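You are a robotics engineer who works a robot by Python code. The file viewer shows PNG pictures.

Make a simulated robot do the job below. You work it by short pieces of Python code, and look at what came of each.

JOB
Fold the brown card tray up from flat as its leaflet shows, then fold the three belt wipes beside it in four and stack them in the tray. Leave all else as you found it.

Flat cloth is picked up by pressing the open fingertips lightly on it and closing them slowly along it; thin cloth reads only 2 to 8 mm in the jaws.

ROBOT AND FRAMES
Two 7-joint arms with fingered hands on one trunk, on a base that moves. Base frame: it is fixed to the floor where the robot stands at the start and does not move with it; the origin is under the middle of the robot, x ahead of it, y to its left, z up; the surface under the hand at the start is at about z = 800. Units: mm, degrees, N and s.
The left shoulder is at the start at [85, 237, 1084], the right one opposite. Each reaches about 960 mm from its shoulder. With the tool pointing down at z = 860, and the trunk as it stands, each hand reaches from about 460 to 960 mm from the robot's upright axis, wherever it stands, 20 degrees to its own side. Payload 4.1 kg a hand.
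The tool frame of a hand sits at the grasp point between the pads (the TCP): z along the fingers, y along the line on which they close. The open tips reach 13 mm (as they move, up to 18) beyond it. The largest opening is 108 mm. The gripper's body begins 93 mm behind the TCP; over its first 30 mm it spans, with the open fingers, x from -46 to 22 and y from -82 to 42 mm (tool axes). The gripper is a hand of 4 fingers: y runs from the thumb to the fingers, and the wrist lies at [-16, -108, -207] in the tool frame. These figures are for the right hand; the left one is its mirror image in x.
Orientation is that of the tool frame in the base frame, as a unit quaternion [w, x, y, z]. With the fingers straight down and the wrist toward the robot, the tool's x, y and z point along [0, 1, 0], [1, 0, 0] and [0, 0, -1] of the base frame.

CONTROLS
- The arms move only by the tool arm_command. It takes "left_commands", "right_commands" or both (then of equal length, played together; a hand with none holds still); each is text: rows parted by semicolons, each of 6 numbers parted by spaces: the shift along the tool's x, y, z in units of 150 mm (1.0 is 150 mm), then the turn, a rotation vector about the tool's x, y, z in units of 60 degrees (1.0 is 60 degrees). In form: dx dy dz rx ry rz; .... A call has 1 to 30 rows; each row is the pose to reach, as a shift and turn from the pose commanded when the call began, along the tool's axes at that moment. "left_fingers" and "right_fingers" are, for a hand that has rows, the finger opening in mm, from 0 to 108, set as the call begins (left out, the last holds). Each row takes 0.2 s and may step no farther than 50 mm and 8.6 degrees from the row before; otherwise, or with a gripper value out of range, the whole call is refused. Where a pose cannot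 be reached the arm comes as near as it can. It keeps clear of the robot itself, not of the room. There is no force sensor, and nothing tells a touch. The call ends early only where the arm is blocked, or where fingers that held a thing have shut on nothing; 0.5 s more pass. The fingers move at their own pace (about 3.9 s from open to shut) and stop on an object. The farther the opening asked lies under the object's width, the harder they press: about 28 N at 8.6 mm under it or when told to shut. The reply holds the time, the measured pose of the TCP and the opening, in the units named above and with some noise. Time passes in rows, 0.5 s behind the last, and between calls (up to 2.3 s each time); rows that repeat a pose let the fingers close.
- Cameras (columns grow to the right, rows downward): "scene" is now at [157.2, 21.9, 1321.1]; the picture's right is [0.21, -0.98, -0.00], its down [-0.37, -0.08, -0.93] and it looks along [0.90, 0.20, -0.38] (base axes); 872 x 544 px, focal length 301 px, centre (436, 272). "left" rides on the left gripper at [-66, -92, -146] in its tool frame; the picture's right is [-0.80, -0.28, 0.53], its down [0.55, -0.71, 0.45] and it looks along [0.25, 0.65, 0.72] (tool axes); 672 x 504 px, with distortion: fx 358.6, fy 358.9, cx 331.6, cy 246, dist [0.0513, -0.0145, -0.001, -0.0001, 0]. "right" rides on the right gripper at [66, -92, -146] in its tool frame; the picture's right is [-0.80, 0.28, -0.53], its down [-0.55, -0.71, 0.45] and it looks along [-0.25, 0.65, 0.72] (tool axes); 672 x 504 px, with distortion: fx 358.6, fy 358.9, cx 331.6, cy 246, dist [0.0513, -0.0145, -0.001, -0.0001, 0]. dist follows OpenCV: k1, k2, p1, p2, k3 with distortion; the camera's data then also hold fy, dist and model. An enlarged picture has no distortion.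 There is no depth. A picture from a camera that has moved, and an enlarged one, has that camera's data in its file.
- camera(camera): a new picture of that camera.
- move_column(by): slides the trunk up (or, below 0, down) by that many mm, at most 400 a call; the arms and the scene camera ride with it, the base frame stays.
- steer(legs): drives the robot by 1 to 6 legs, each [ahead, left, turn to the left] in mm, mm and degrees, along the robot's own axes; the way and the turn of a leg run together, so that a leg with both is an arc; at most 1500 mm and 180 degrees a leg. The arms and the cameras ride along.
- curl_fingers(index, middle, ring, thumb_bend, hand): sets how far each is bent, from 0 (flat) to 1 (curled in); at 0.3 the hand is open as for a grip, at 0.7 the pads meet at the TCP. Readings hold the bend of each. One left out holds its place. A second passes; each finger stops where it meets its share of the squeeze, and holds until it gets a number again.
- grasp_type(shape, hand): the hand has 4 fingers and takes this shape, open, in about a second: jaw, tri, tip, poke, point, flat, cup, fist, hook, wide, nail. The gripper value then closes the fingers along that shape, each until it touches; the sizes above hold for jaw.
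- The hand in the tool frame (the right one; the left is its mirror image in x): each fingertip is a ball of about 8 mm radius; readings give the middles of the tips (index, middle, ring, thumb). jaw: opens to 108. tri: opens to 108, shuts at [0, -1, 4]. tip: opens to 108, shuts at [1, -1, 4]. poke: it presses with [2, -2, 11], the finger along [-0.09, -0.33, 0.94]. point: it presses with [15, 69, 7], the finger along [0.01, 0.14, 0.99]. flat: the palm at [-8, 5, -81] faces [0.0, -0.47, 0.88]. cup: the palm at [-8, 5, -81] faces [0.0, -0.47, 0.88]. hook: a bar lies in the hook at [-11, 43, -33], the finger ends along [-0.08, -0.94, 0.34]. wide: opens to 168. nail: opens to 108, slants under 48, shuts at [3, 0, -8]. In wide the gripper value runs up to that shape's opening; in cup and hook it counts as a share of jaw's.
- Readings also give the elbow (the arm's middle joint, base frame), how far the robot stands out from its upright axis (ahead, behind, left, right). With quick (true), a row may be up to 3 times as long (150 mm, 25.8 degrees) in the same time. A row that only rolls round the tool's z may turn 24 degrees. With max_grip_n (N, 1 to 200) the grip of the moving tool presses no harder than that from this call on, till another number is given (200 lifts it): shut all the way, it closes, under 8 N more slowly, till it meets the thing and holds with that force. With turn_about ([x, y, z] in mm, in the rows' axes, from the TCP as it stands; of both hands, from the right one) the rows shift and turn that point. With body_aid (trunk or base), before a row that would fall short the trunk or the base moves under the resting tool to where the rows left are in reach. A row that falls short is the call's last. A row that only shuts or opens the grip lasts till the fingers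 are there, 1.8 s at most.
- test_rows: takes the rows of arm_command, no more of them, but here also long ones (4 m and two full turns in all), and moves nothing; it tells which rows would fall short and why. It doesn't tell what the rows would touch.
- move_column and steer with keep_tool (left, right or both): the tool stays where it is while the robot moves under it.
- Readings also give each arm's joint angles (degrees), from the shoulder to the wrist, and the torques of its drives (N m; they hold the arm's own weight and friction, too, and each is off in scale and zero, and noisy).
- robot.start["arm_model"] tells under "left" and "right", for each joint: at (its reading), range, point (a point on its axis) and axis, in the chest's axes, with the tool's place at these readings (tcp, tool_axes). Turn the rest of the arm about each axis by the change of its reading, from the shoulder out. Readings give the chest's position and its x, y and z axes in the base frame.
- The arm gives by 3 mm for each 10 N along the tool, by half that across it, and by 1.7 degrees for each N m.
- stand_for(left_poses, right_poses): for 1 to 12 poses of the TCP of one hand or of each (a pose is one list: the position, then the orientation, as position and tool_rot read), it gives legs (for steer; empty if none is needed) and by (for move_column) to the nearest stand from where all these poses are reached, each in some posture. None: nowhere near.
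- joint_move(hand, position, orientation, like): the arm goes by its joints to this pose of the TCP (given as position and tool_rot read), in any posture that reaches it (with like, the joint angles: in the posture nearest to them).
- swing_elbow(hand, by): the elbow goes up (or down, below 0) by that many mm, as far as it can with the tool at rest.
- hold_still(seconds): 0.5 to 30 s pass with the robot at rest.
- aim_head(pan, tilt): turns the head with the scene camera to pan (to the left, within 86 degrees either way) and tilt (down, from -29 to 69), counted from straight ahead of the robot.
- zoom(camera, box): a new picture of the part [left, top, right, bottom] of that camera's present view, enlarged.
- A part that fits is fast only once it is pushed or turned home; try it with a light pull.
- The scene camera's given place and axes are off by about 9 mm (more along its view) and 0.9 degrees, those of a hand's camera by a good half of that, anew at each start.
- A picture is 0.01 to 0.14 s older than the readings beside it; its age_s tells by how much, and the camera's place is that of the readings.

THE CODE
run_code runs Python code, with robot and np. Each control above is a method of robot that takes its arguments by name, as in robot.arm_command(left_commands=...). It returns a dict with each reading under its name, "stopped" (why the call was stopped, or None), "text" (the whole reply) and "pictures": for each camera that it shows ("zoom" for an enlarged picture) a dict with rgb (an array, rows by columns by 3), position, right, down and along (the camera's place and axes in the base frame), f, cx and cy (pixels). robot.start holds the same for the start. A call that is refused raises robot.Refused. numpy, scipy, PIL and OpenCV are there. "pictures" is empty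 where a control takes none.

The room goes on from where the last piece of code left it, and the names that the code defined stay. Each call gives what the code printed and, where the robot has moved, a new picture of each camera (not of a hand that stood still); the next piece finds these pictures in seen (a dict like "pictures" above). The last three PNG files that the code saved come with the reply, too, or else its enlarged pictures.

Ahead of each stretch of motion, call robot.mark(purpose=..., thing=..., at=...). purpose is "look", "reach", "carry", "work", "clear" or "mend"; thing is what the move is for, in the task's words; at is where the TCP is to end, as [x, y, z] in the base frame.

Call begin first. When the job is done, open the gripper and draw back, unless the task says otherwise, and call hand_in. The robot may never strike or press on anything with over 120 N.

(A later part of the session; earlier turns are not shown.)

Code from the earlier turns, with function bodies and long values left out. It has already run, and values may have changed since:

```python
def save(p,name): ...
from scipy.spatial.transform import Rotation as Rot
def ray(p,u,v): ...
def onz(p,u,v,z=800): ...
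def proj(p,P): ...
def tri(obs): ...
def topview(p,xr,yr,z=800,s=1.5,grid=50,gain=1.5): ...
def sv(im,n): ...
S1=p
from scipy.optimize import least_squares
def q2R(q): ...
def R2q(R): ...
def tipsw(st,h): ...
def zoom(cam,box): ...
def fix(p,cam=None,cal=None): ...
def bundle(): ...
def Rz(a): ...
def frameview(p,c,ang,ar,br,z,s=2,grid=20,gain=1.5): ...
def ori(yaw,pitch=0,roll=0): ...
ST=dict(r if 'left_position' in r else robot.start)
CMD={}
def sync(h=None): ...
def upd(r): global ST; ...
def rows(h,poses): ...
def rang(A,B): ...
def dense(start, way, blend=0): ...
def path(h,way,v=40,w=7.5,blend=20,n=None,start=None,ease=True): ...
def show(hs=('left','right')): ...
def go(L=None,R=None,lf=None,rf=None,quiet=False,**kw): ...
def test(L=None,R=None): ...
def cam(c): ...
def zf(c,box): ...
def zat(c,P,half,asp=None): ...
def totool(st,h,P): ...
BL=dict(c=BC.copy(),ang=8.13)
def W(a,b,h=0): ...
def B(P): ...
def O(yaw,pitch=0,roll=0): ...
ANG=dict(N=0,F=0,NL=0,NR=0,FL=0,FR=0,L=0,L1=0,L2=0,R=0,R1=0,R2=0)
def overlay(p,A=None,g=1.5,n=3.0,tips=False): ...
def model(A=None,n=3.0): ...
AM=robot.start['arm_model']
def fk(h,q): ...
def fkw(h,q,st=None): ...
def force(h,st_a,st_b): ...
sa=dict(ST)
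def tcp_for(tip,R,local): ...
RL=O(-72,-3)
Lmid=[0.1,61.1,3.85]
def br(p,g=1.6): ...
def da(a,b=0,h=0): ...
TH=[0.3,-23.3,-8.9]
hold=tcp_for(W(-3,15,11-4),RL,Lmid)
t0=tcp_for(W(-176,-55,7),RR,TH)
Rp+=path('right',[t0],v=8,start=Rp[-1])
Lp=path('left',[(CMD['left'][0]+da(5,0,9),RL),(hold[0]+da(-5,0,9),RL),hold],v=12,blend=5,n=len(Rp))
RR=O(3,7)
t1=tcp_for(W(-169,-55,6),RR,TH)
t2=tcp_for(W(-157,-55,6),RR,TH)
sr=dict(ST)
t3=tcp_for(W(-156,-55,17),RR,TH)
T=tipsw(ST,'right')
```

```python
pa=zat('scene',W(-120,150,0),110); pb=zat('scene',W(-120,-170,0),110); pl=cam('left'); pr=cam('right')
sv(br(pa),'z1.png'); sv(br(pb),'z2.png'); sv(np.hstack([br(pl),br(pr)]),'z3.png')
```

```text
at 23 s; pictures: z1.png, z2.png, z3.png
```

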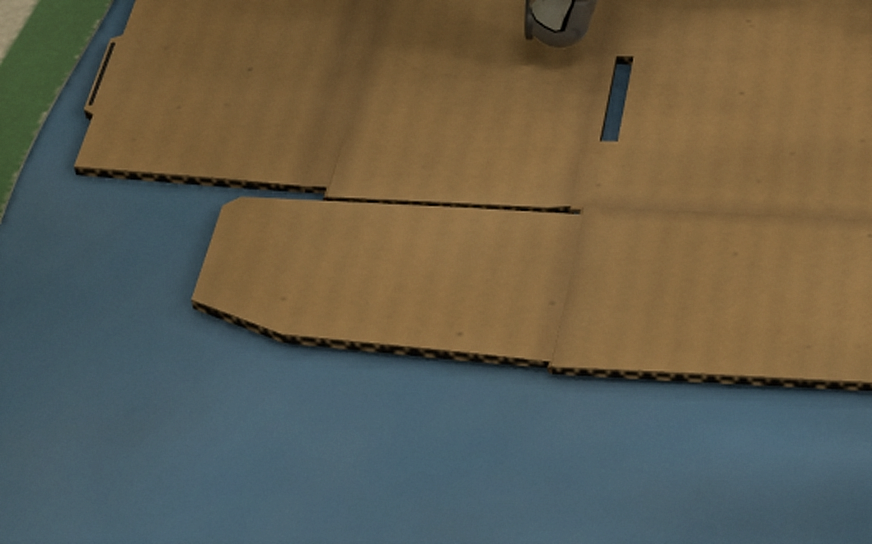

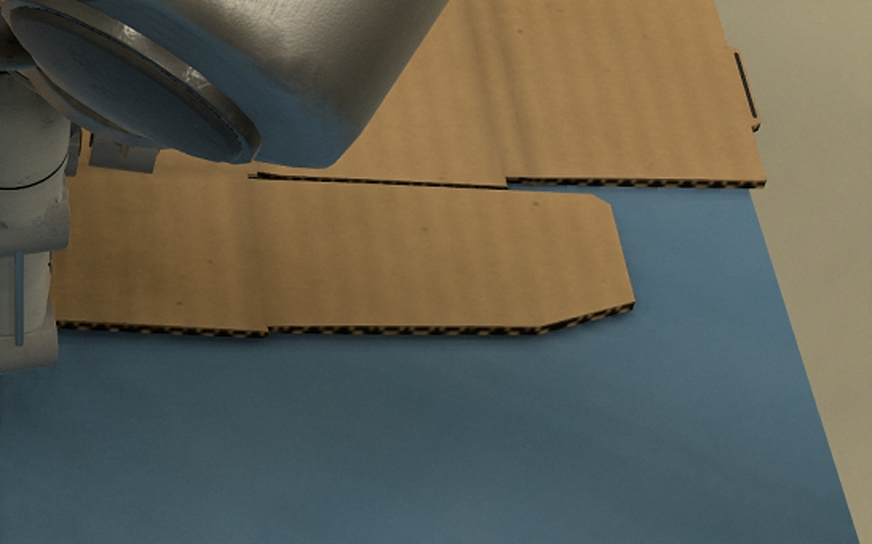

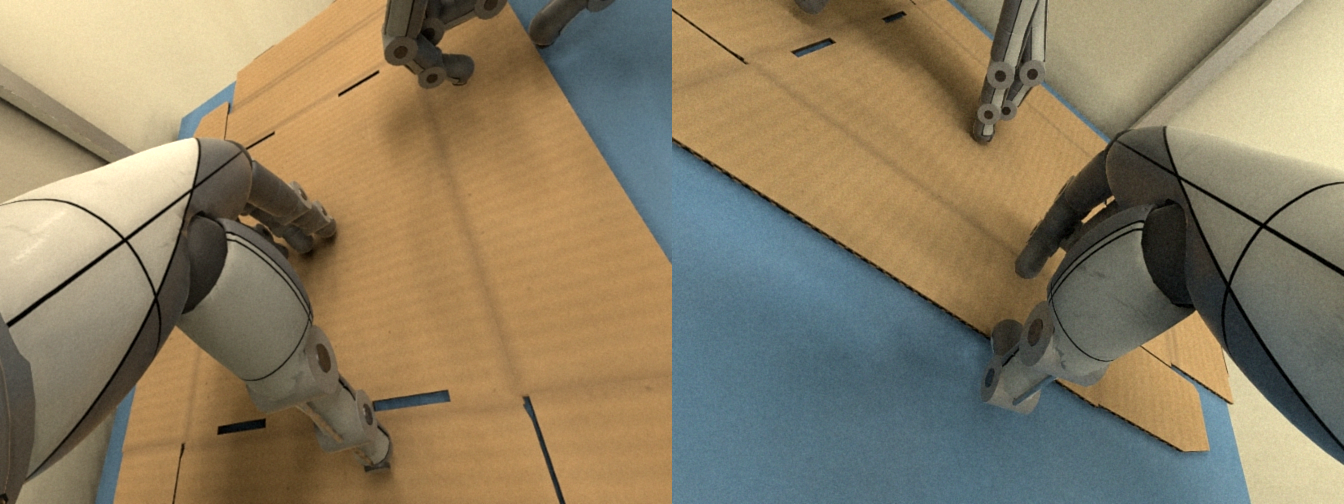

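```python
def fit(obs,angs=(),pose=True,n=3.0,verbose=True):
    x0=np.r_[BL['c'],BL['ang'],[ANG[k] for k in angs]]; c0=x0.copy()
    def res(x):
        if pose: BL['c']=x[:2].copy(); BL['ang']=x[2]
        A={k:x[3+i] for i,k in enumerate(angs)}; out=[]; ms={}
        for o in obs:
            p,k,i,u,v=o[:5]; nn=o[5] if len(o)>5 else n
            if nn not in ms: ms[nn]=model(A,nn)
            P=ms[nn][k].mean(0) if i=='c' else ms[nn][k][i]
            d=(P-p['position'])@p['along']
            out.append((proj(p,P)[0]-(u,v))*d/p['f'])
        return np.r_[np.concatenate(out),(x-c0)*0.003]
    s=least_squares(res,x0,loss='soft_l1'); res(s.x)
    for i,k in enumerate(angs): ANG[k]=s.x[3+i]
    if verbose: print('BL',BL['c'].round(1),round(BL['ang'],2),{k:round(ANG[k],1) for k in angs},'res mm',s.fun[:2*len(obs)].round(1))
fit([(pa,'L2',2,75,168),(pa,'slotL-1','c',617,99),(pb,'R2',2,766,181),(pl,'slotL1','c',242,427),(pl,'slotR-1','c',359,83),(pr,'slotL-1','c',141,47),(pr,'slotL1','c',222,17),(pr,'R2',2,561,402),
     (pa,'N',1,552,368),(pb,'N',2,268,331),(pa,'NL',3,192,299),(pb,'NR',3,635,302),(pr,'NR',3,537,450),(pr,'N',2,425,406)],['N'])
sv(overlay(pa),'z1.png'); sv(np.hstack([overlay(pl),overlay(pr)]),'z3.png')
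print(B(tipsw(ST,'right')).round(1))
```

```text
BL [889.3 -73. ] 9.5 {'N': np.float64(2.0)} res mm [-0.6  0.6 -0.2  0.1  0.4 -0.5 -1.1  0.6 -1.6  0.8  0.7  1.6  0.2  0.6
 -1.2  2.  -0.2 -0.4 -0.4 -0.6 -0.2  0.8  0.2 -0.6 -0.8  0.8  0.2  1.2]
[[-120.1  -48.9   22.7]
 [-151.7  -59.1   61.8]
 [-155.9  -77.8   70.6]
 [-165.4  -50.8   18.5]]
at 23 s; pictures: z1.png, z3.png
```

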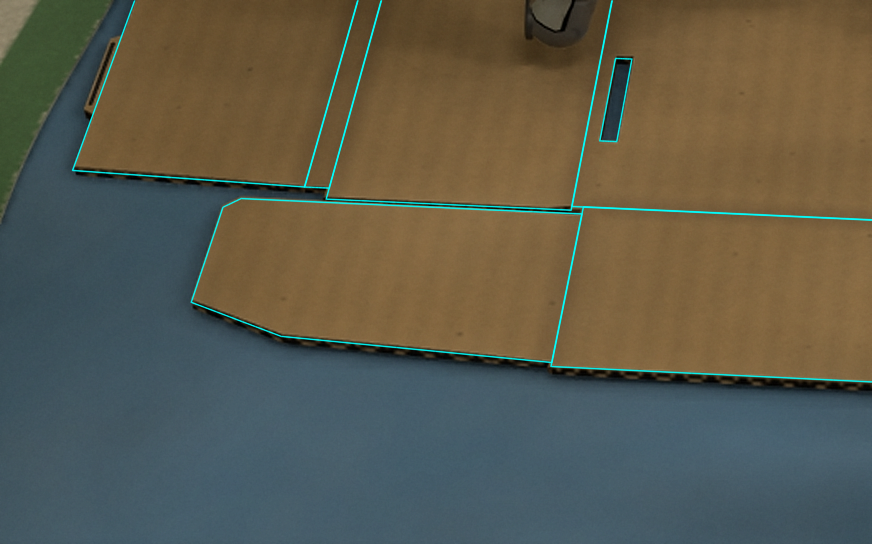

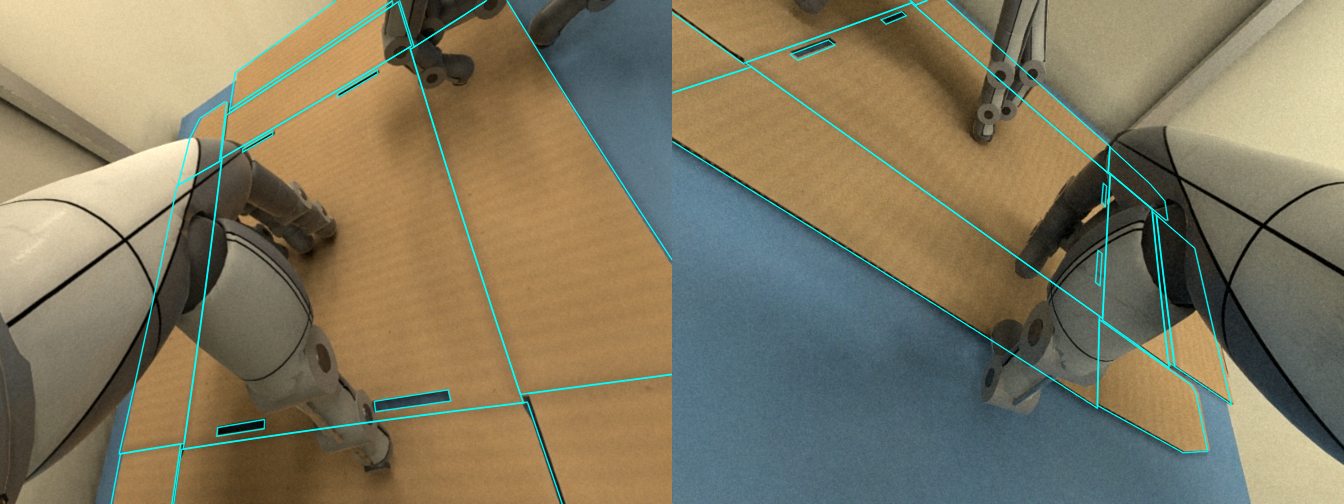

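```python
RR=O(2,6)
def arcN(al,r,off=(0,0),b=-42):
    t=np.radians(al); return W(-96.8-r*np.cos(t)+off[0],b,1.5+r*np.sin(t)+off[1])
pre=[tcp_for(W(-173,-46,13),RR,TH),tcp_for(W(-172,-42,6.5),RR,TH),tcp_for(W(-160.5,-42,6.5),RR,TH)]
arc=[tcp_for(arcN(al,57.5,(-6.5,4.5)),RR,TH) for al in (6,12,18,24,30)]
robot.mark(purpose="work", thing="near side wall of the card tray", at=arc[-1][0].round().tolist())
Rp=path('right',pre,v=6,blend=2); Rp+=path('right',arc,v=6,blend=2,start=Rp[-1])
Lp=path('left',[(CMD['left'][0]+[0,0,-4.5],CMD['left'][1])],v=3)
go(Lp,Rp)
print(force('left',sa,ST),force('right',sr,ST), B(tipsw(ST,'right')).round(1))
T=tipsw(ST,'right')
sv(br(zat('left',T[3],60)),'z1.png'); sv(br(zat('right',T[3],60)),'z2.png'); sv(overlay(zat('scene',W(-100,0,0),260),{'N':30}),'z3.png')
```

```text
TEXT: ["left joints allow a turn about the tool's z of: [10.0, -90.0]", "right joints allow a turn about the tool's z of: [100.0, -40.0]"]
left pos [851.3  -6.2 816.7] err [ 1.1 -0.5  7.2] aerr 1.8 gap 105.8 q [70.1, 23.1, -39.2, 54.1, 79.3, -74.3, -39.2] elb [479.0, 157.0, 995.0]
   tips [[-8.2, 62.2, 4.0], [8.7, 61.9, 4.6], [28.9, 62.0, 0.8], [6.4, -61.4, 1.6]] tq [18.9, 6.11, 2.42, 2.96, -0.62, -1.02, 0.07]
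right pos [ 767.  -134.9  829.4] err [-1.9  0.3  1.1] aerr 0.3 gap 30.6 q [65.1, 35.5, -49.8, 92.4, -143.3, 81.3, -123.5] elb [548.0, -495.0, 987.0]
   tips [[0.9, 23.0, -8.0], [-8.8, -3.9, -50.6], [-27.5, -7.5, -59.8], [0.0, -23.0, -8.8]] tq [22.67, 6.67, 10.86, 2.51, -0.29, -0.39, 0.23]
[ 3.9 -1.3 11.1] [ 0.2  1.3 -4.1] [[-108.9  -39.2   39.8]
 [-139.8  -49.7   79.4]
 [-143.7  -68.5   88.2]
 [-154.6  -41.6   35.7]]
at 26 s; pictures: scene, right, z1.png, z2.png, z3.png
```

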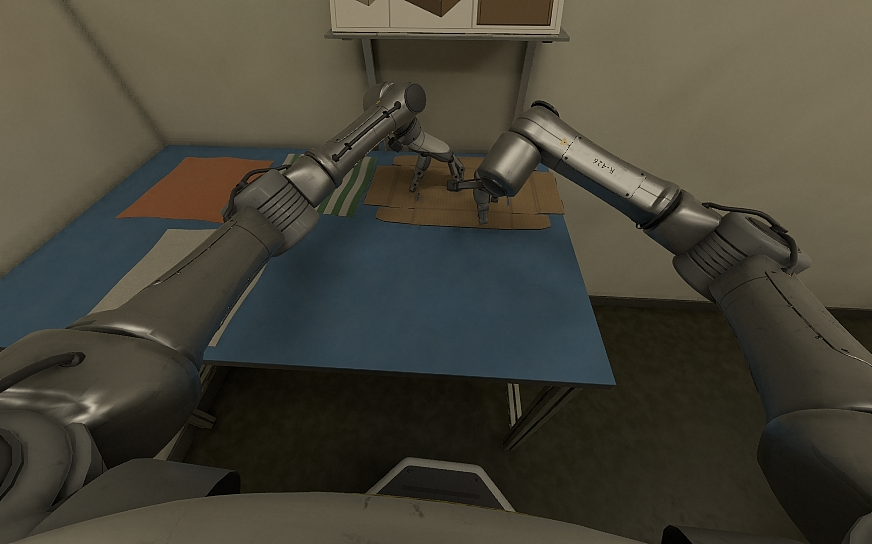

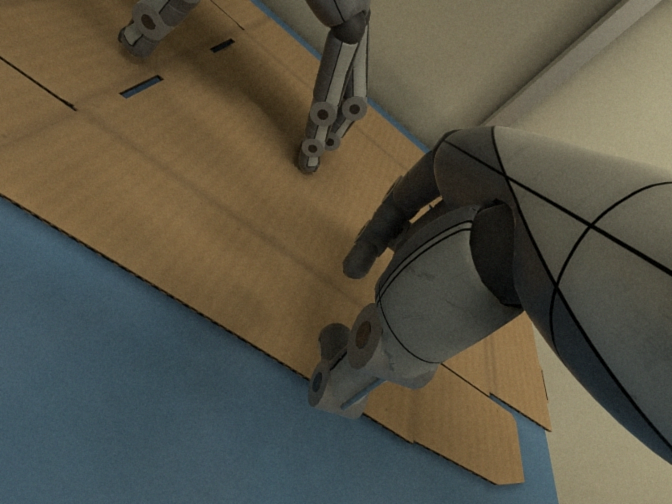

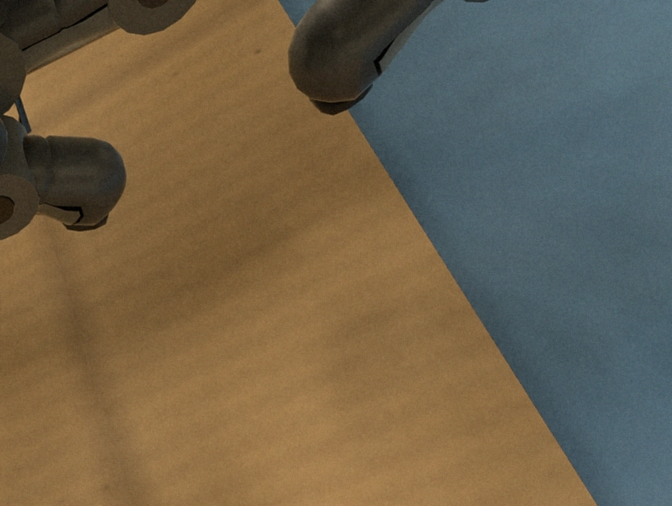

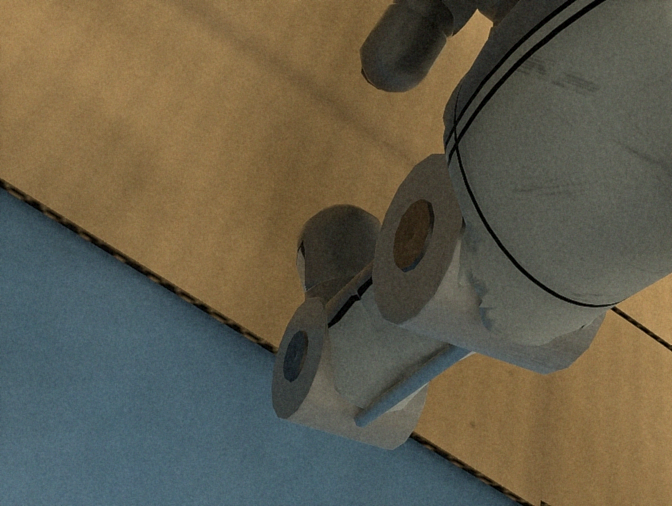

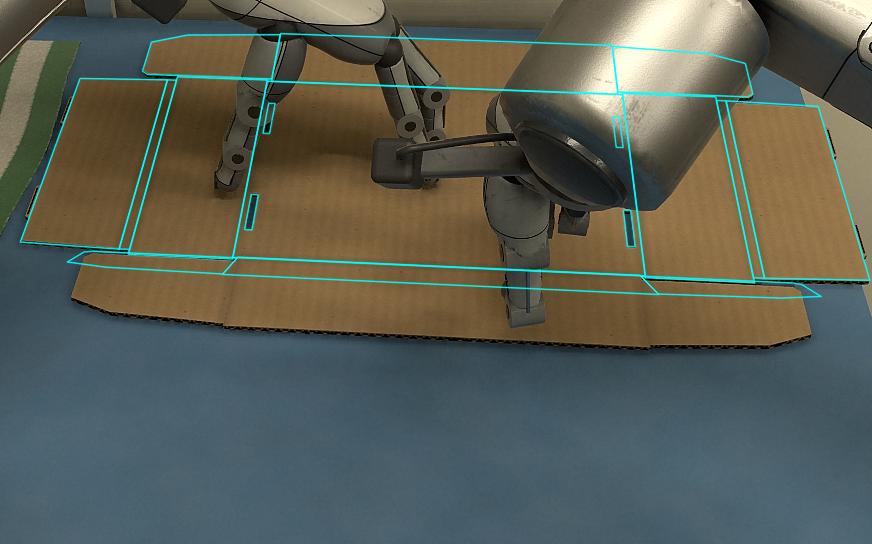

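```python
pa2=zat('scene',W(-120,150,0),110); pb2=zat('scene',W(-120,-170,0),110); pr=cam('right')
sv(overlay(pa2),'z1.png'); sv(overlay(pb2),'z2.png'); sv(np.hstack([overlay(cam('left')),overlay(pr)]),'z3.png')
```

```text
at 26 s; pictures: z1.png, z2.png, z3.png
```

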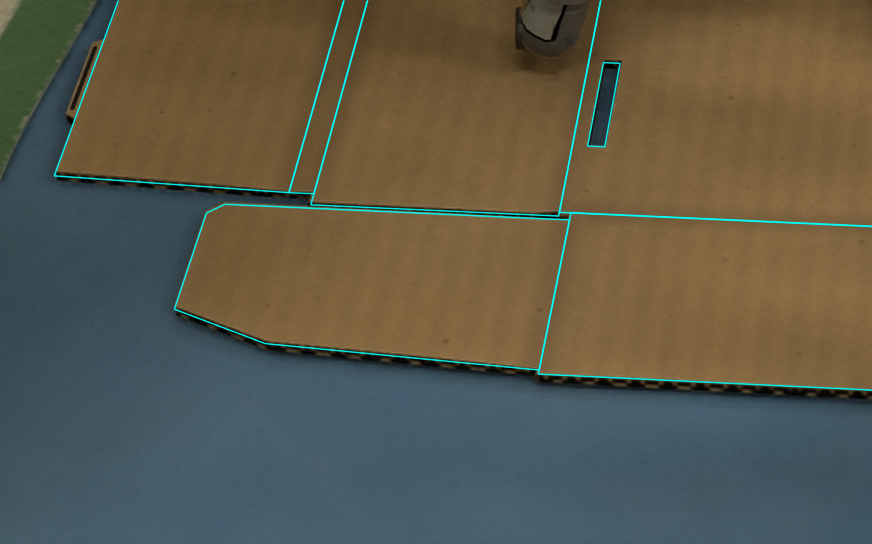

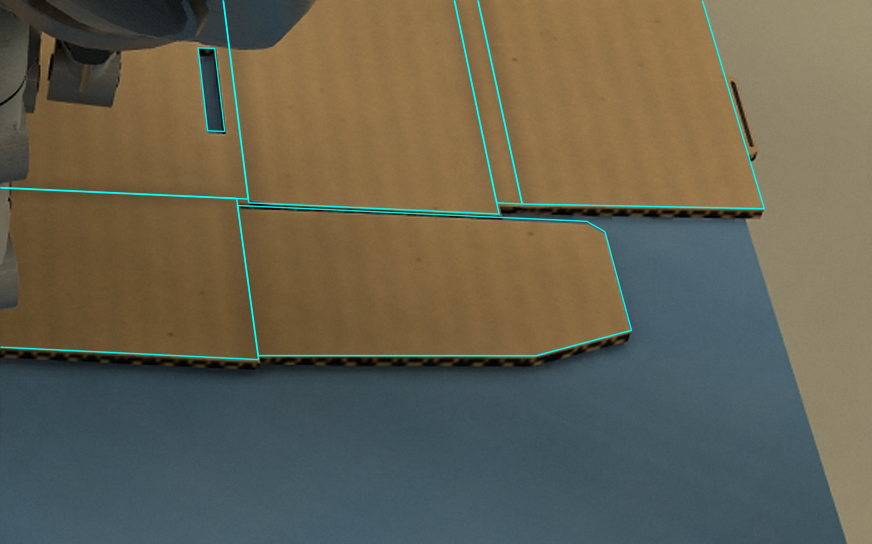

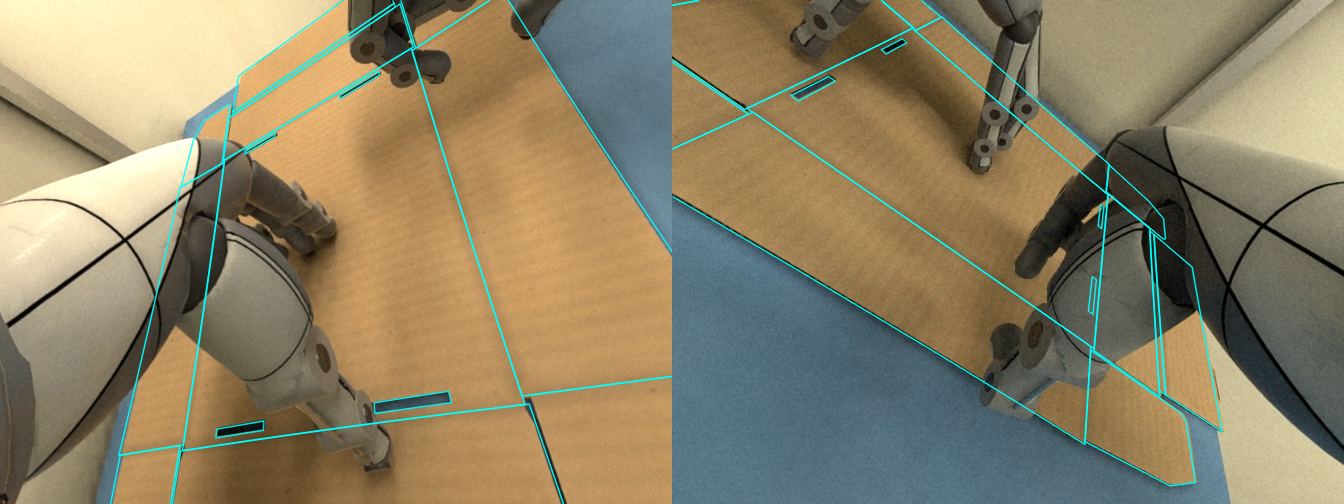

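```python
robot.mark(purpose="mend", thing="near side wall of the card tray", at=W(-240,-55,8).round().tolist())
upd(robot.grasp_type(shape="point",hand="right")); print(ST['right_fingertips'])
PI=ST['right_fingertips'][0]
RR=O(0,12)
t0=tcp_for(W(-176,-42,7.5),RR,PI)
Rp=path('right',[tcp_for(W(-180,-42,28),RR,PI)],v=30); Rp+=path('right',[t0],v=8,start=Rp[-1])
test(R=Rp)
go(R=Rp); sr=dict(ST)
print(B(tipsw(ST,'right')).round(1))
T=tipsw(ST,'right')
sv(br(zat('left',T[0],35)),'z1.png'); sv(br(zat('right',T[0],45)),'z2.png')
```

```text
[[16.7, 71.3, -1.3], [-11.0, -8.5, -55.2], [-26.7, -9.4, -65.4], [11.5, 36.6, -29.0]]
every row is in reach
right fingertips at the last pose, as now bent (base frame): [[721.0, -144.0, 809.0], [637.0, -185.0, 844.0], [637.0, -201.0, 854.0], [682.0, -155.0, 828.0]]
TEXT: ["right joints allow a turn about the tool's z of: [30.0, -60.0]"]
right pos [ 655.4 -170.8  792.9] err [-1.5  0.6  1.5] aerr 0.2 gap 0.0 q [56.1, 40.8, -53.9, 119.5, -155.3, 91.9, -107.4] elb [518.0, -546.0, 949.0]
   tips [[14.7, 67.6, 0.1], [-10.9, -7.1, -59.6], [-26.8, -9.4, -67.9], [11.2, 33.9, -29.0]] tq [17.99, 6.23, 9.71, 2.53, -0.81, -0.33, 0.28]
[[-180.8  -43.     7. ]
 [-266.3  -68.8   49.7]
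 [-270.3  -84.7   57.3]
 [-219.8  -46.6   28.4]]
at 30 s; pictures: scene, right, z1.png, z2.png
```

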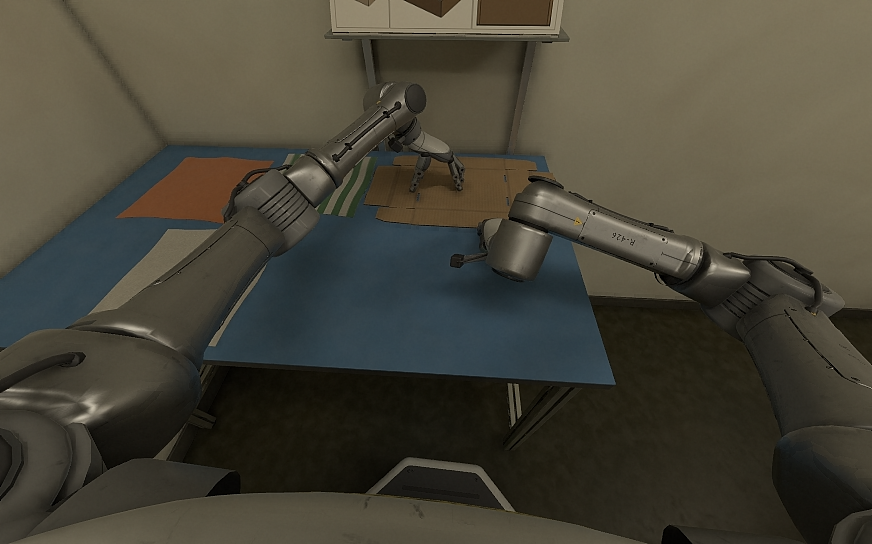

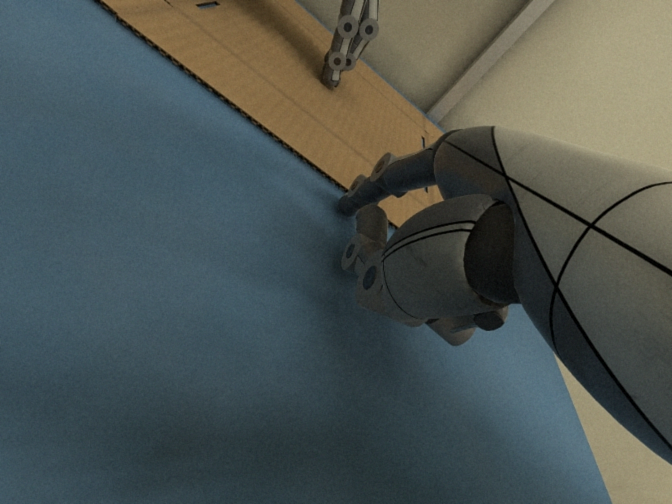

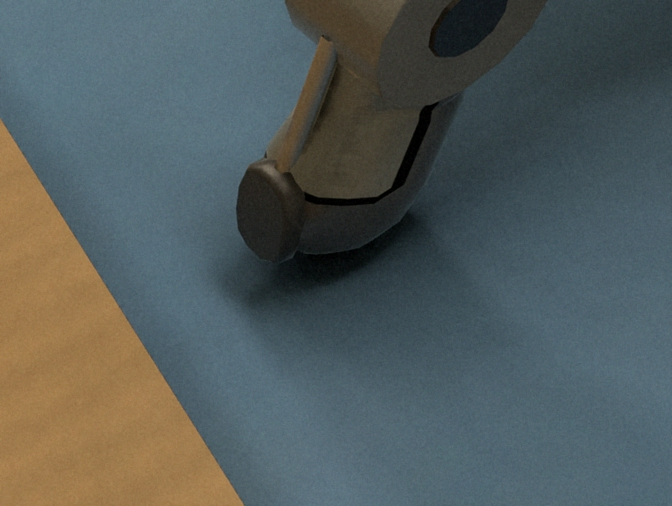

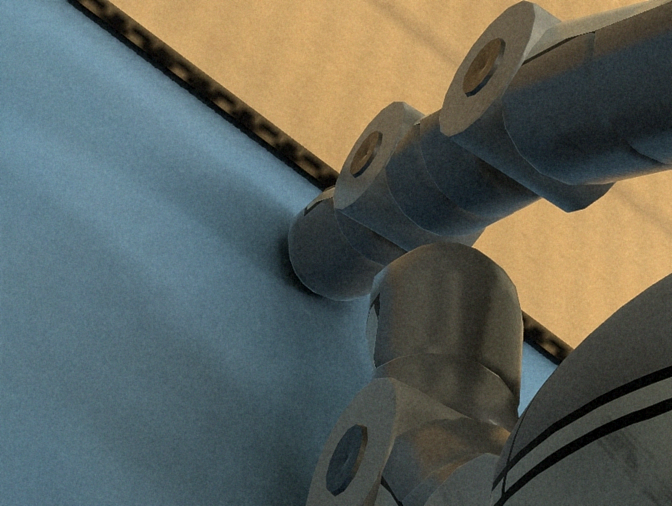

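```python
PI=[14.7,67.6,0.1]
t1=tcp_for(W(-162.5,-42,6.5),RR,PI); t2=tcp_for(W(-162,-42,15),RR,PI)
robot.mark(purpose="work", thing="near side wall of the card tray", at=t2[0].round().tolist())
go(R=path('right',[t1],v=6))
print(force('right',sr,ST), B(tipsw(ST,'right'))[0].round(1))
a=br(zat('left',tipsw(ST,'right')[0],35)); a2=br(zat('right',tipsw(ST,'right')[0],45))
go(R=path('right',[t2],v=4))
print(force('right',sr,ST), B(tipsw(ST,'right'))[0].round(1))
T=tipsw(ST,'right')
sv(np.hstack([a,br(zat('left',T[0],35))]),'z1.png'); sv(np.hstack([a2,br(zat('right',T[0],45))]),'z2.png'); sv(overlay(zat('scene',W(-120,150,0),110)),'z3.png')
```

```text
TEXT: ["right joints allow a turn about the tool's z of: [330.0, -60.0]"]
right pos [ 670.9 -166.   794. ] err [-2.3  0.7  1.5] aerr 0.3 gap 103.7 q [57.0, 40.4, -53.9, 116.5, -154.9, 89.9, -108.6] elb [521.0, -542.0, 952.0]
   tips [[13.6, 64.1, 0.9], [-10.9, -7.1, -59.6], [-26.8, -9.4, -67.9], [11.2, 33.9, -29.0]] tq [19.43, 6.26, 10.0, 1.7, -1.45, -0.42, 0.3]
[-2.7 -0.4 -0.1] [-168.   -41.8    6.6]
TEXT: ["right joints allow a turn about the tool's z of: [300.0, -50.0]"]
right pos [ 672.1 -166.4  801.7] err [-1.6  0.2  0.7] aerr 0.2 gap 0.0 q [57.7, 40.7, -53.4, 116.6, -153.9, 90.4, -108.7] elb [523.0, -542.0, 957.0]
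   tips [[14.8, 69.4, 0.9], [-10.9, -7.1, -59.6], [-26.8, -9.4, -67.9], [11.2, 33.9, -29.0]] tq [18.7, 5.79, 10.48, 2.42, -0.74, -0.32, 0.27]
[ 0.5  0.3 -1.1] [-161.7  -41.3   15.4]
at 33 s; pictures: scene, right, z1.png, z2.png, z3.png
```

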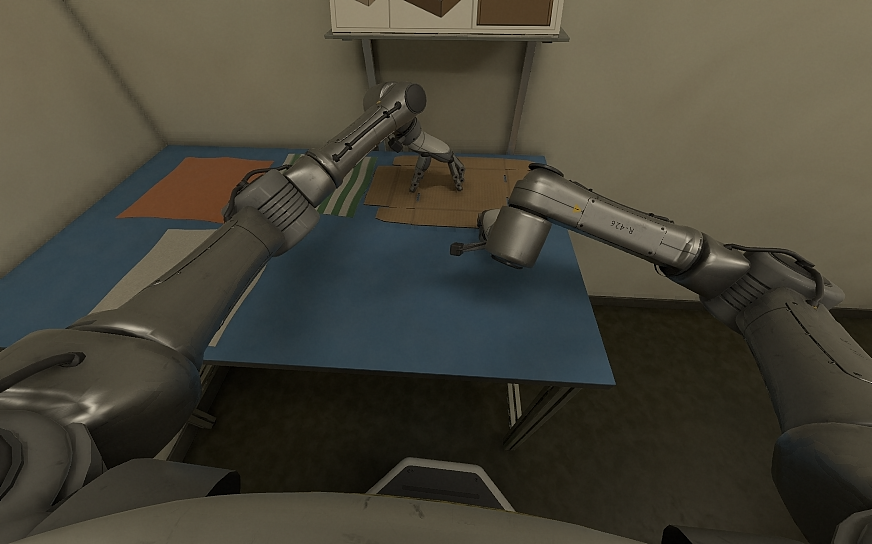

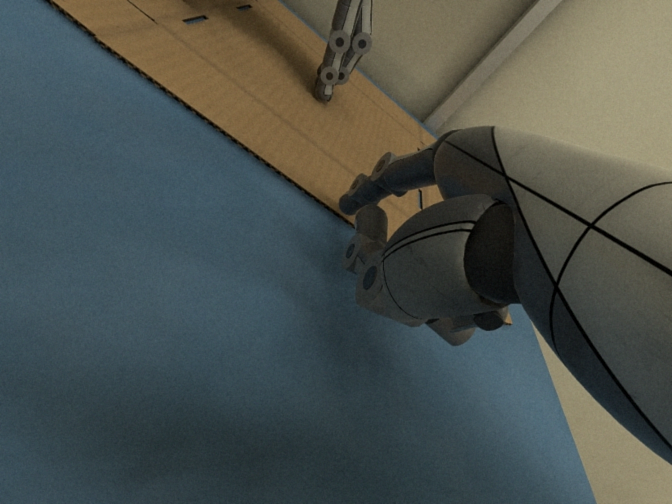

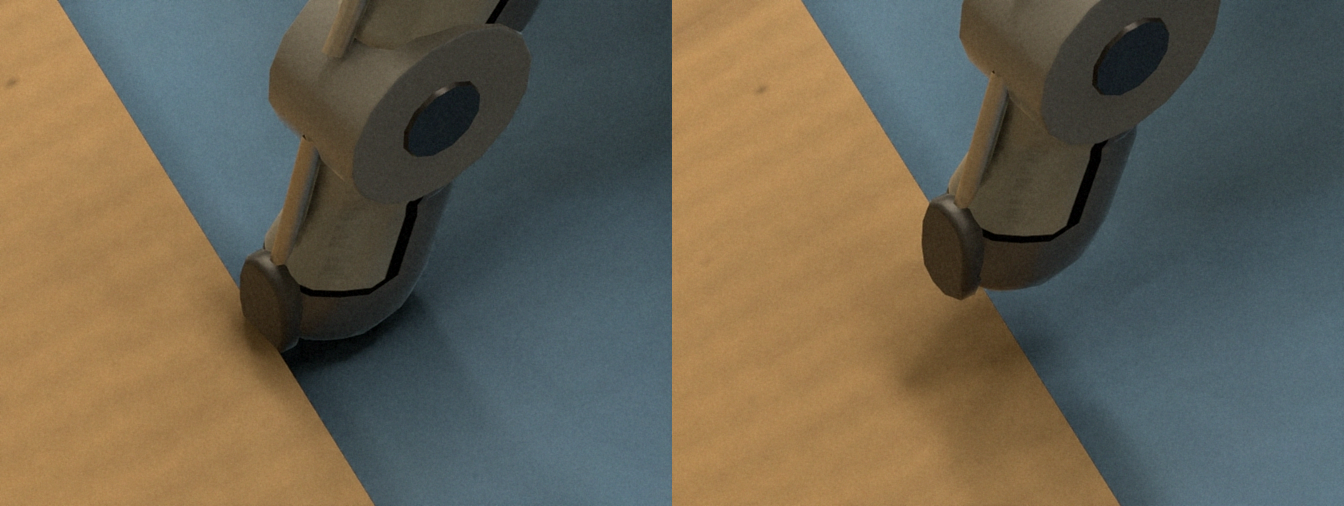

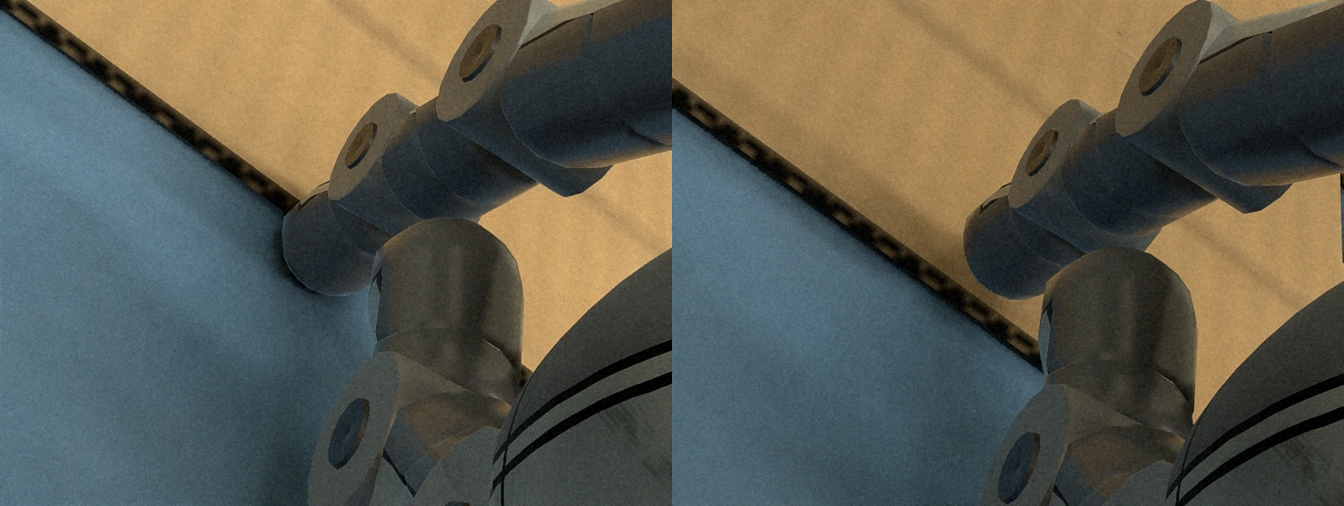

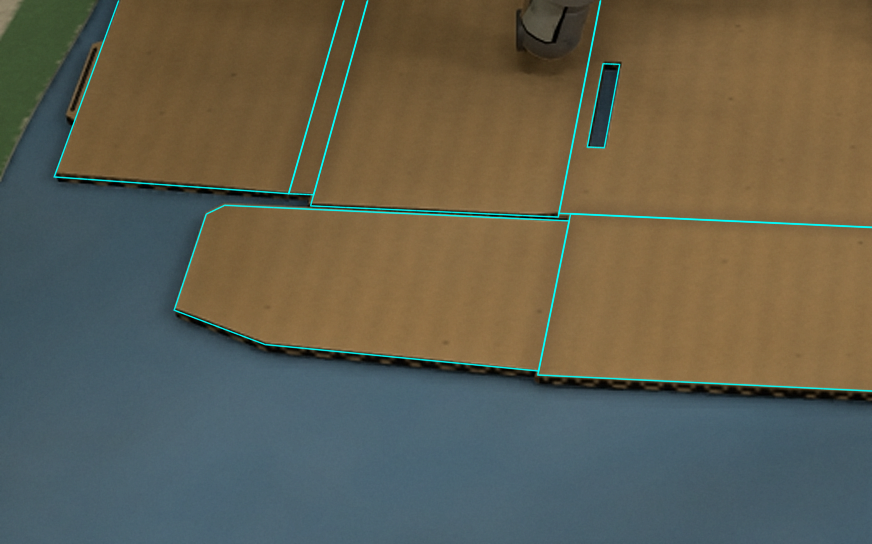

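```python
LI=[-8.7,61.8,3.8]; PI=[14.8,68.8,0.6]
RL=O(-10,-4); RR=O(15,-3)
l1=tcp_for(W(108,227,8.3),RL,LI); r1=tcp_for(W(108,-230,7.3),RR,PI)
robot.mark(purpose="reach", thing="brown card tray", at=l1[0].round().tolist())
Lp=path('left',[(CMD['left'][0]+[0,0,35],CMD['left'][1]),(l1[0]+[0,0,28],RL)],v=35,blend=15)
Rp=path('right',[(CMD['right'][0]+[0,0,32],CMD['right'][1]),(r1[0]+[0,0,28],RR)],v=35,blend=15)
n=max(len(Lp),len(Rp))
Lp=path('left',[(CMD['left'][0]+[0,0,35],CMD['left'][1]),(l1[0]+[0,0,28],RL)],v=35,blend=15,n=n)
Rp=path('right',[(CMD['right'][0]+[0,0,32],CMD['right'][1]),(r1[0]+[0,0,28],RR)],v=35,blend=15,n=n)
test(Lp,Rp)
print(B(onz(fix(S1,'scene'),397,165,801)),B(onz(fix(S1,'scene'),397,180,801)))
go(Lp,Rp)
print(B(tipsw(ST,'left')).round(1),B(tipsw(ST,'right'))[0].round(1))
sv(np.hstack([overlay(cam('left'),tips=True),overlay(cam('right'),tips=True)]),'z1.png')
```

```text
right hand would fall short: row 10, 11, 12 (row 10: joint 7 at its end (1 is at the shoulder); short by 11.0 mm and 1.0 degrees; another posture of the arm reaches the last pose; with body_aid the robot looks for a place from which the rows are in reach)
left fingertips at the last pose, as now bent (base frame): [[957.0, 169.0, 837.0], [958.0, 188.0, 837.0], [958.0, 206.0, 840.0], [835.0, 186.0, 847.0]]
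right fingertips at the last pose, as now bent (base frame): [[1033.0, -281.0, 837.0], [977.0, -335.0, 901.0], [981.0, -350.0, 909.0], [1004.0, -298.0, 868.0]]
[ 85.11146159 263.25670634   1.        ] [  7.66956398 261.88542581   1.        ]
TEXT: ['right hand out of reach, approached as far as the arm can: row 10 (row 10: joint 7 at its end (1 is at the shoulder); short by 11.0 mm and 1.0 degrees)', "left joints allow a turn about the tool's z of: [30.0, -70.0]", "right joints allow a turn about the tool's z of: [90.0, 0.0]"]
left pos [889.  152.3 845.5] err [ -8.1 -25.6   1.1] aerr 9.5 gap 105.8 q [68.1, 32.5, -41.6, 57.6, 56.5, -69.2, 11.9] elb [458.0, 216.0, 1003.0]
   tips [[-8.2, 62.2, 4.0], [10.6, 62.2, 5.5], [28.9, 62.0, 0.8], [6.4, -61.4, 1.6]] tq [27.41, 9.59, 6.92, 5.46, -0.92, 0.75, 0.07]
right pos [ 923.2 -295.5  838.9] err [-54.3  28.5  -0.6] aerr 3.7 gap 103.7 q [77.8, 47.2, -73.5, 52.6, -94.3, 48.9, -171.2] elb [551.0, -537.0, 1083.0]
   tips [[14.8, 68.2, -0.1], [-10.9, -7.1, -59.6], [-26.8, -9.4, -67.9], [11.2, 33.9, -29.0]] tq [25.66, 9.29, 9.65, 0.26, 0.8, -0.71, 0.31]
[[ 92.3 194.   37.1]
 [ 98.5 211.7  35.6]
 [104.7 228.9  40.2]
 [-18.9 248.8  48.2]] [  60.1 -195.8   38.5]
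at 36 s; pictures: scene, right, left, z1.png
```

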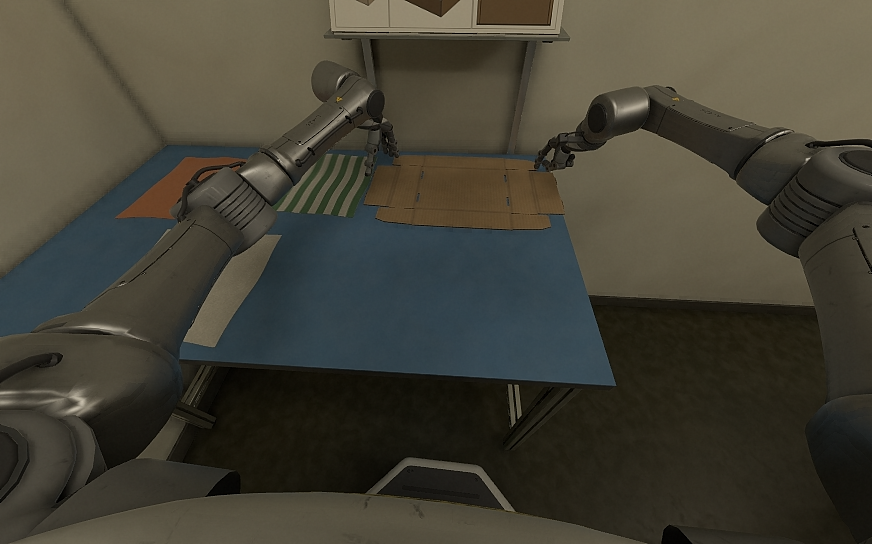

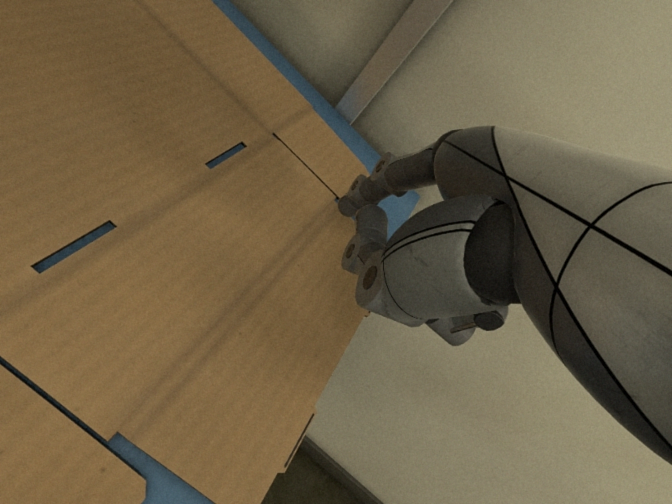

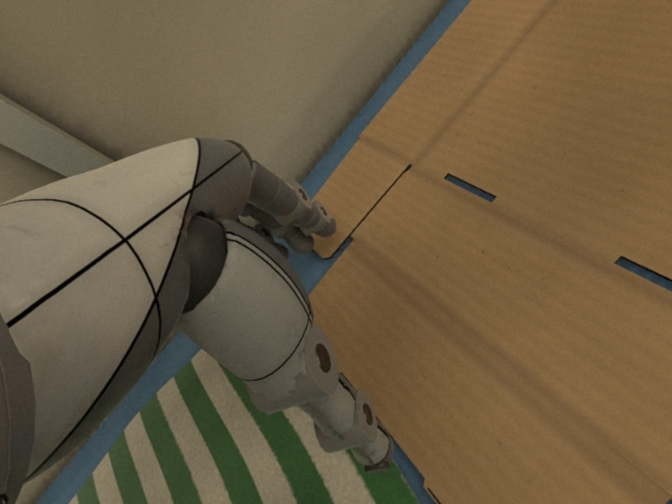

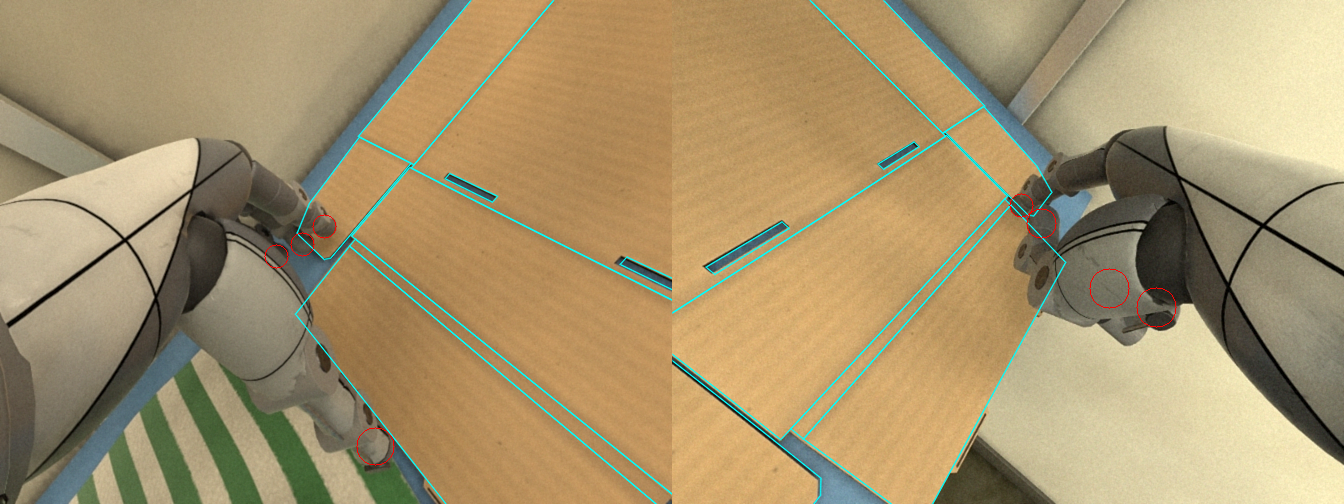

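```python
sync()
_go=go
def ok(L=None,R=None,**kw):
    a=dict(kw); n=max(len(L or []),len(R or []))
    idx=list(range(n)) if n<=30 else sorted(set(np.linspace(0,n-1,30).round().astype(int)))
    if L: L=list(L)+[L[-1]]*(n-len(L)); a['left_commands']=rows('left',[L[i] for i in idx])
    if R: R=list(R)+[R[-1]]*(n-len(R)); a['right_commands']=rows('right',[R[i] for i in idx])
    t=robot.test_rows(**a)['text'].split('\n')
    t=[l for l in t if 'fingertips at the last' not in l]
    return t==['every row is in reach'],t
def go(L=None,R=None,lf=None,rf=None,quiet=False,**kw):
    if L or R:
        g,t=ok(L,R)
        if not g: print(t); raise RuntimeError('not in reach; nothing moved')
    r=_go(L,R,lf,rf,quiet,**kw)
    if 'out of reach' in r['text']:
        sync(); raise RuntimeError('fell short')
    return r
def ik(h,P,R,q0,wq=0.02,qpref=None):
    rg=np.array(AM[h]['range']); q0=np.clip(np.array(q0,float),rg[:,0]+1,rg[:,1]-1); qp=q0 if qpref is None else np.array(qpref)
    def res(q):
        p,r_,_,_=fkw(h,q)
        return np.r_[p-P,np.degrees(Rot.from_matrix(R.T@r_).as_rotvec())*3,(q-qp)*wq]
    s=least_squares(res,q0,bounds=(rg[:,0],rg[:,1]))
    return s.x.round(0),np.linalg.norm(s.fun[:6]).round(1)
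for yaw in (0,-10,-20,-30):
    for pit in (-3,5,12):
        RR=O(yaw,pit); r1=tcp_for(W(108,-230,7.3),RR,PI)
        Rp=path('right',[(r1[0]+[0,0,28],RR),r1,(r1[0]+da(-215,-165),RR)],v=35)
        print(yaw,pit,ok(R=Rp))
q=ST['right_joint angles']; qf=[q[0],q[1],q[2],q[3],q[4]+180,-q[5],q[6]+180]
print(fkw('right',q)[0],fkw('right',qf)[0])
print(ik('right',*CMD['right'],qf))
```

```text
0 -3 (True, ['every row is in reach'])
0 5 (True, ['every row is in reach'])
0 12 (True, ['every row is in reach'])
-10 -3 (True, ['every row is in reach'])
-10 5 (True, ['every row is in reach'])
-10 12 (True, ['every row is in reach'])
-20 -3 (True, ['every row is in reach'])
-20 5 (True, ['every row is in reach'])
-20 12 (True, ['every row is in reach'])
-30 -3 (True, ['every row is in reach'])
-30 5 (True, ['every row is in reach'])
-30 12 (True, ['every row is in reach'])
[ 919.95258829 -295.7868888   842.87582866] [ 982.96393101 -409.21983974  855.75300345]
(array([ 75.,  48., -75.,  76.,  67., -51.,  37.]), np.float64(0.0))
at 36 s; pictures: scene
```

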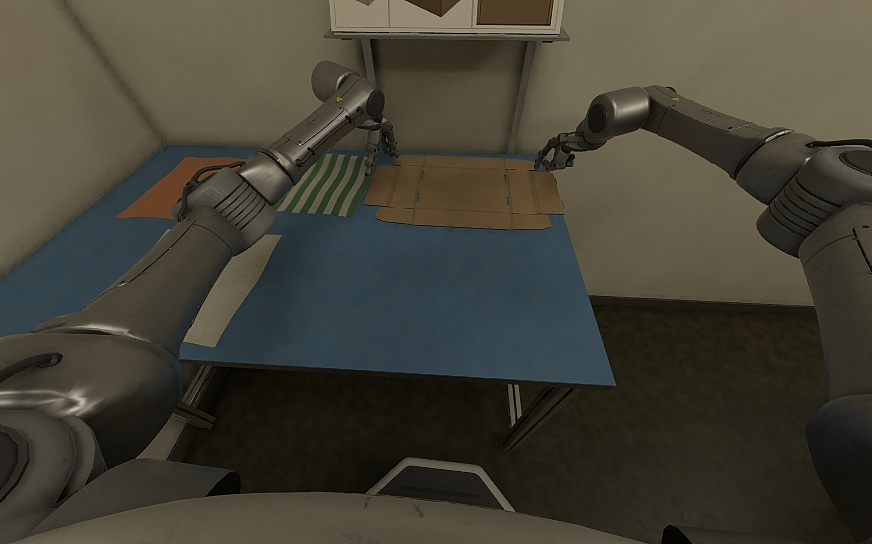

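```python
def both(Lw,Rw,**kw):
    n=max(len(path('left',Lw,**kw)),len(path('right',Rw,**kw)))
    return path('left',Lw,n=n,**kw),path('right',Rw,n=n,**kw)
def chain(h,segs,start=None):
    out=[]; s=start or CMD[h]
    for way,kw in segs:
        out+=path(h,way,start=s,**kw); s=out[-1]
    return out
RL=O(-10,-4); RR=O(-5,-3)
l1=tcp_for(W(108,226,8.0),RL,LI); r1=tcp_for(W(108,-230,6.8),RR,PI)
robot.mark(purpose="reach", thing="brown card tray", at=l1[0].round().tolist())
Lp,Rp=both([(l1[0]+[0,0,24],RL),l1],[(r1[0]+[0,0,24],RR),r1],v=16,blend=10)
go(Lp,Rp,quiet=True)
print(B(tipsw(ST,'left')).round(1),B(tipsw(ST,'right'))[0].round(1))
D=np.array([-205,-165.])
l2=tcp_for(W(98,222,8.0),RL,LI); r2=tcp_for(W(98,-230,6.8),RR,PI)
f=0.22
robot.mark(purpose="carry", thing="brown card tray", at=(l2[0]+da(*D)).round().tolist())
Lp,Rp=both([l2,(l2[0]+da(*(D*f)),RL)],[r2,(r2[0]+da(*(D*f)),RR)],v=12,blend=3)
go(Lp,Rp)
BL['c']=BL['c']+da(*(D*f))[:2]
sv(np.hstack([overlay(cam('left')),overlay(cam('right'))]),'z1.png'); sv(overlay(zat('scene',W(0,0,0),320)),'z2.png')
```

```text
TEXT: ["left joints allow a turn about the tool's z of: [20.0, -60.0]", "right joints allow a turn about the tool's z of: [40.0, 0.0]"]
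[[109.4 226.2   8.7]
 [111.8 244.7   9.2]
 [115.8 262.8  11.8]
 [ -9.5 261.8  18.4]] [ 107.5 -230.3    8.1]
TEXT: ["left joints allow a turn about the tool's z of: [60.0, -80.0]", "right joints allow a turn about the tool's z of: [70.0, -10.0]"]
left pos [850.1 128.3 817.1] err [0.5 0.2 1. ] aerr 0.9 gap 105.8 q [59.8, 34.6, -42.7, 74.8, 44.8, -73.4, 33.2] elb [429.0, 240.0, 958.0]
   tips [[-8.2, 62.2, 4.0], [10.3, 62.3, 4.2], [28.9, 62.0, 0.8], [6.4, -61.4, 1.6]] tq [23.06, 6.11, 6.96, 5.22, -0.09, 0.28, 0.03]
right pos [ 917.5 -347.7  812.6] err [-0.7 -0.6  1.6] aerr 0.2 gap 103.7 q [78.5, 50.2, -79.2, 55.3, -101.4, 51.1, -149.0] elb [545.0, -553.0, 1091.0]
   tips [[14.8, 68.2, -0.1], [-10.9, -7.1, -59.6], [-26.8, -9.4, -67.9], [11.2, 33.9, -29.0]] tq [24.13, 8.1, 9.08, -0.27, 0.57, -0.24, 0.17]
at 40 s; pictures: scene, right, left, z1.png, z2.png
```

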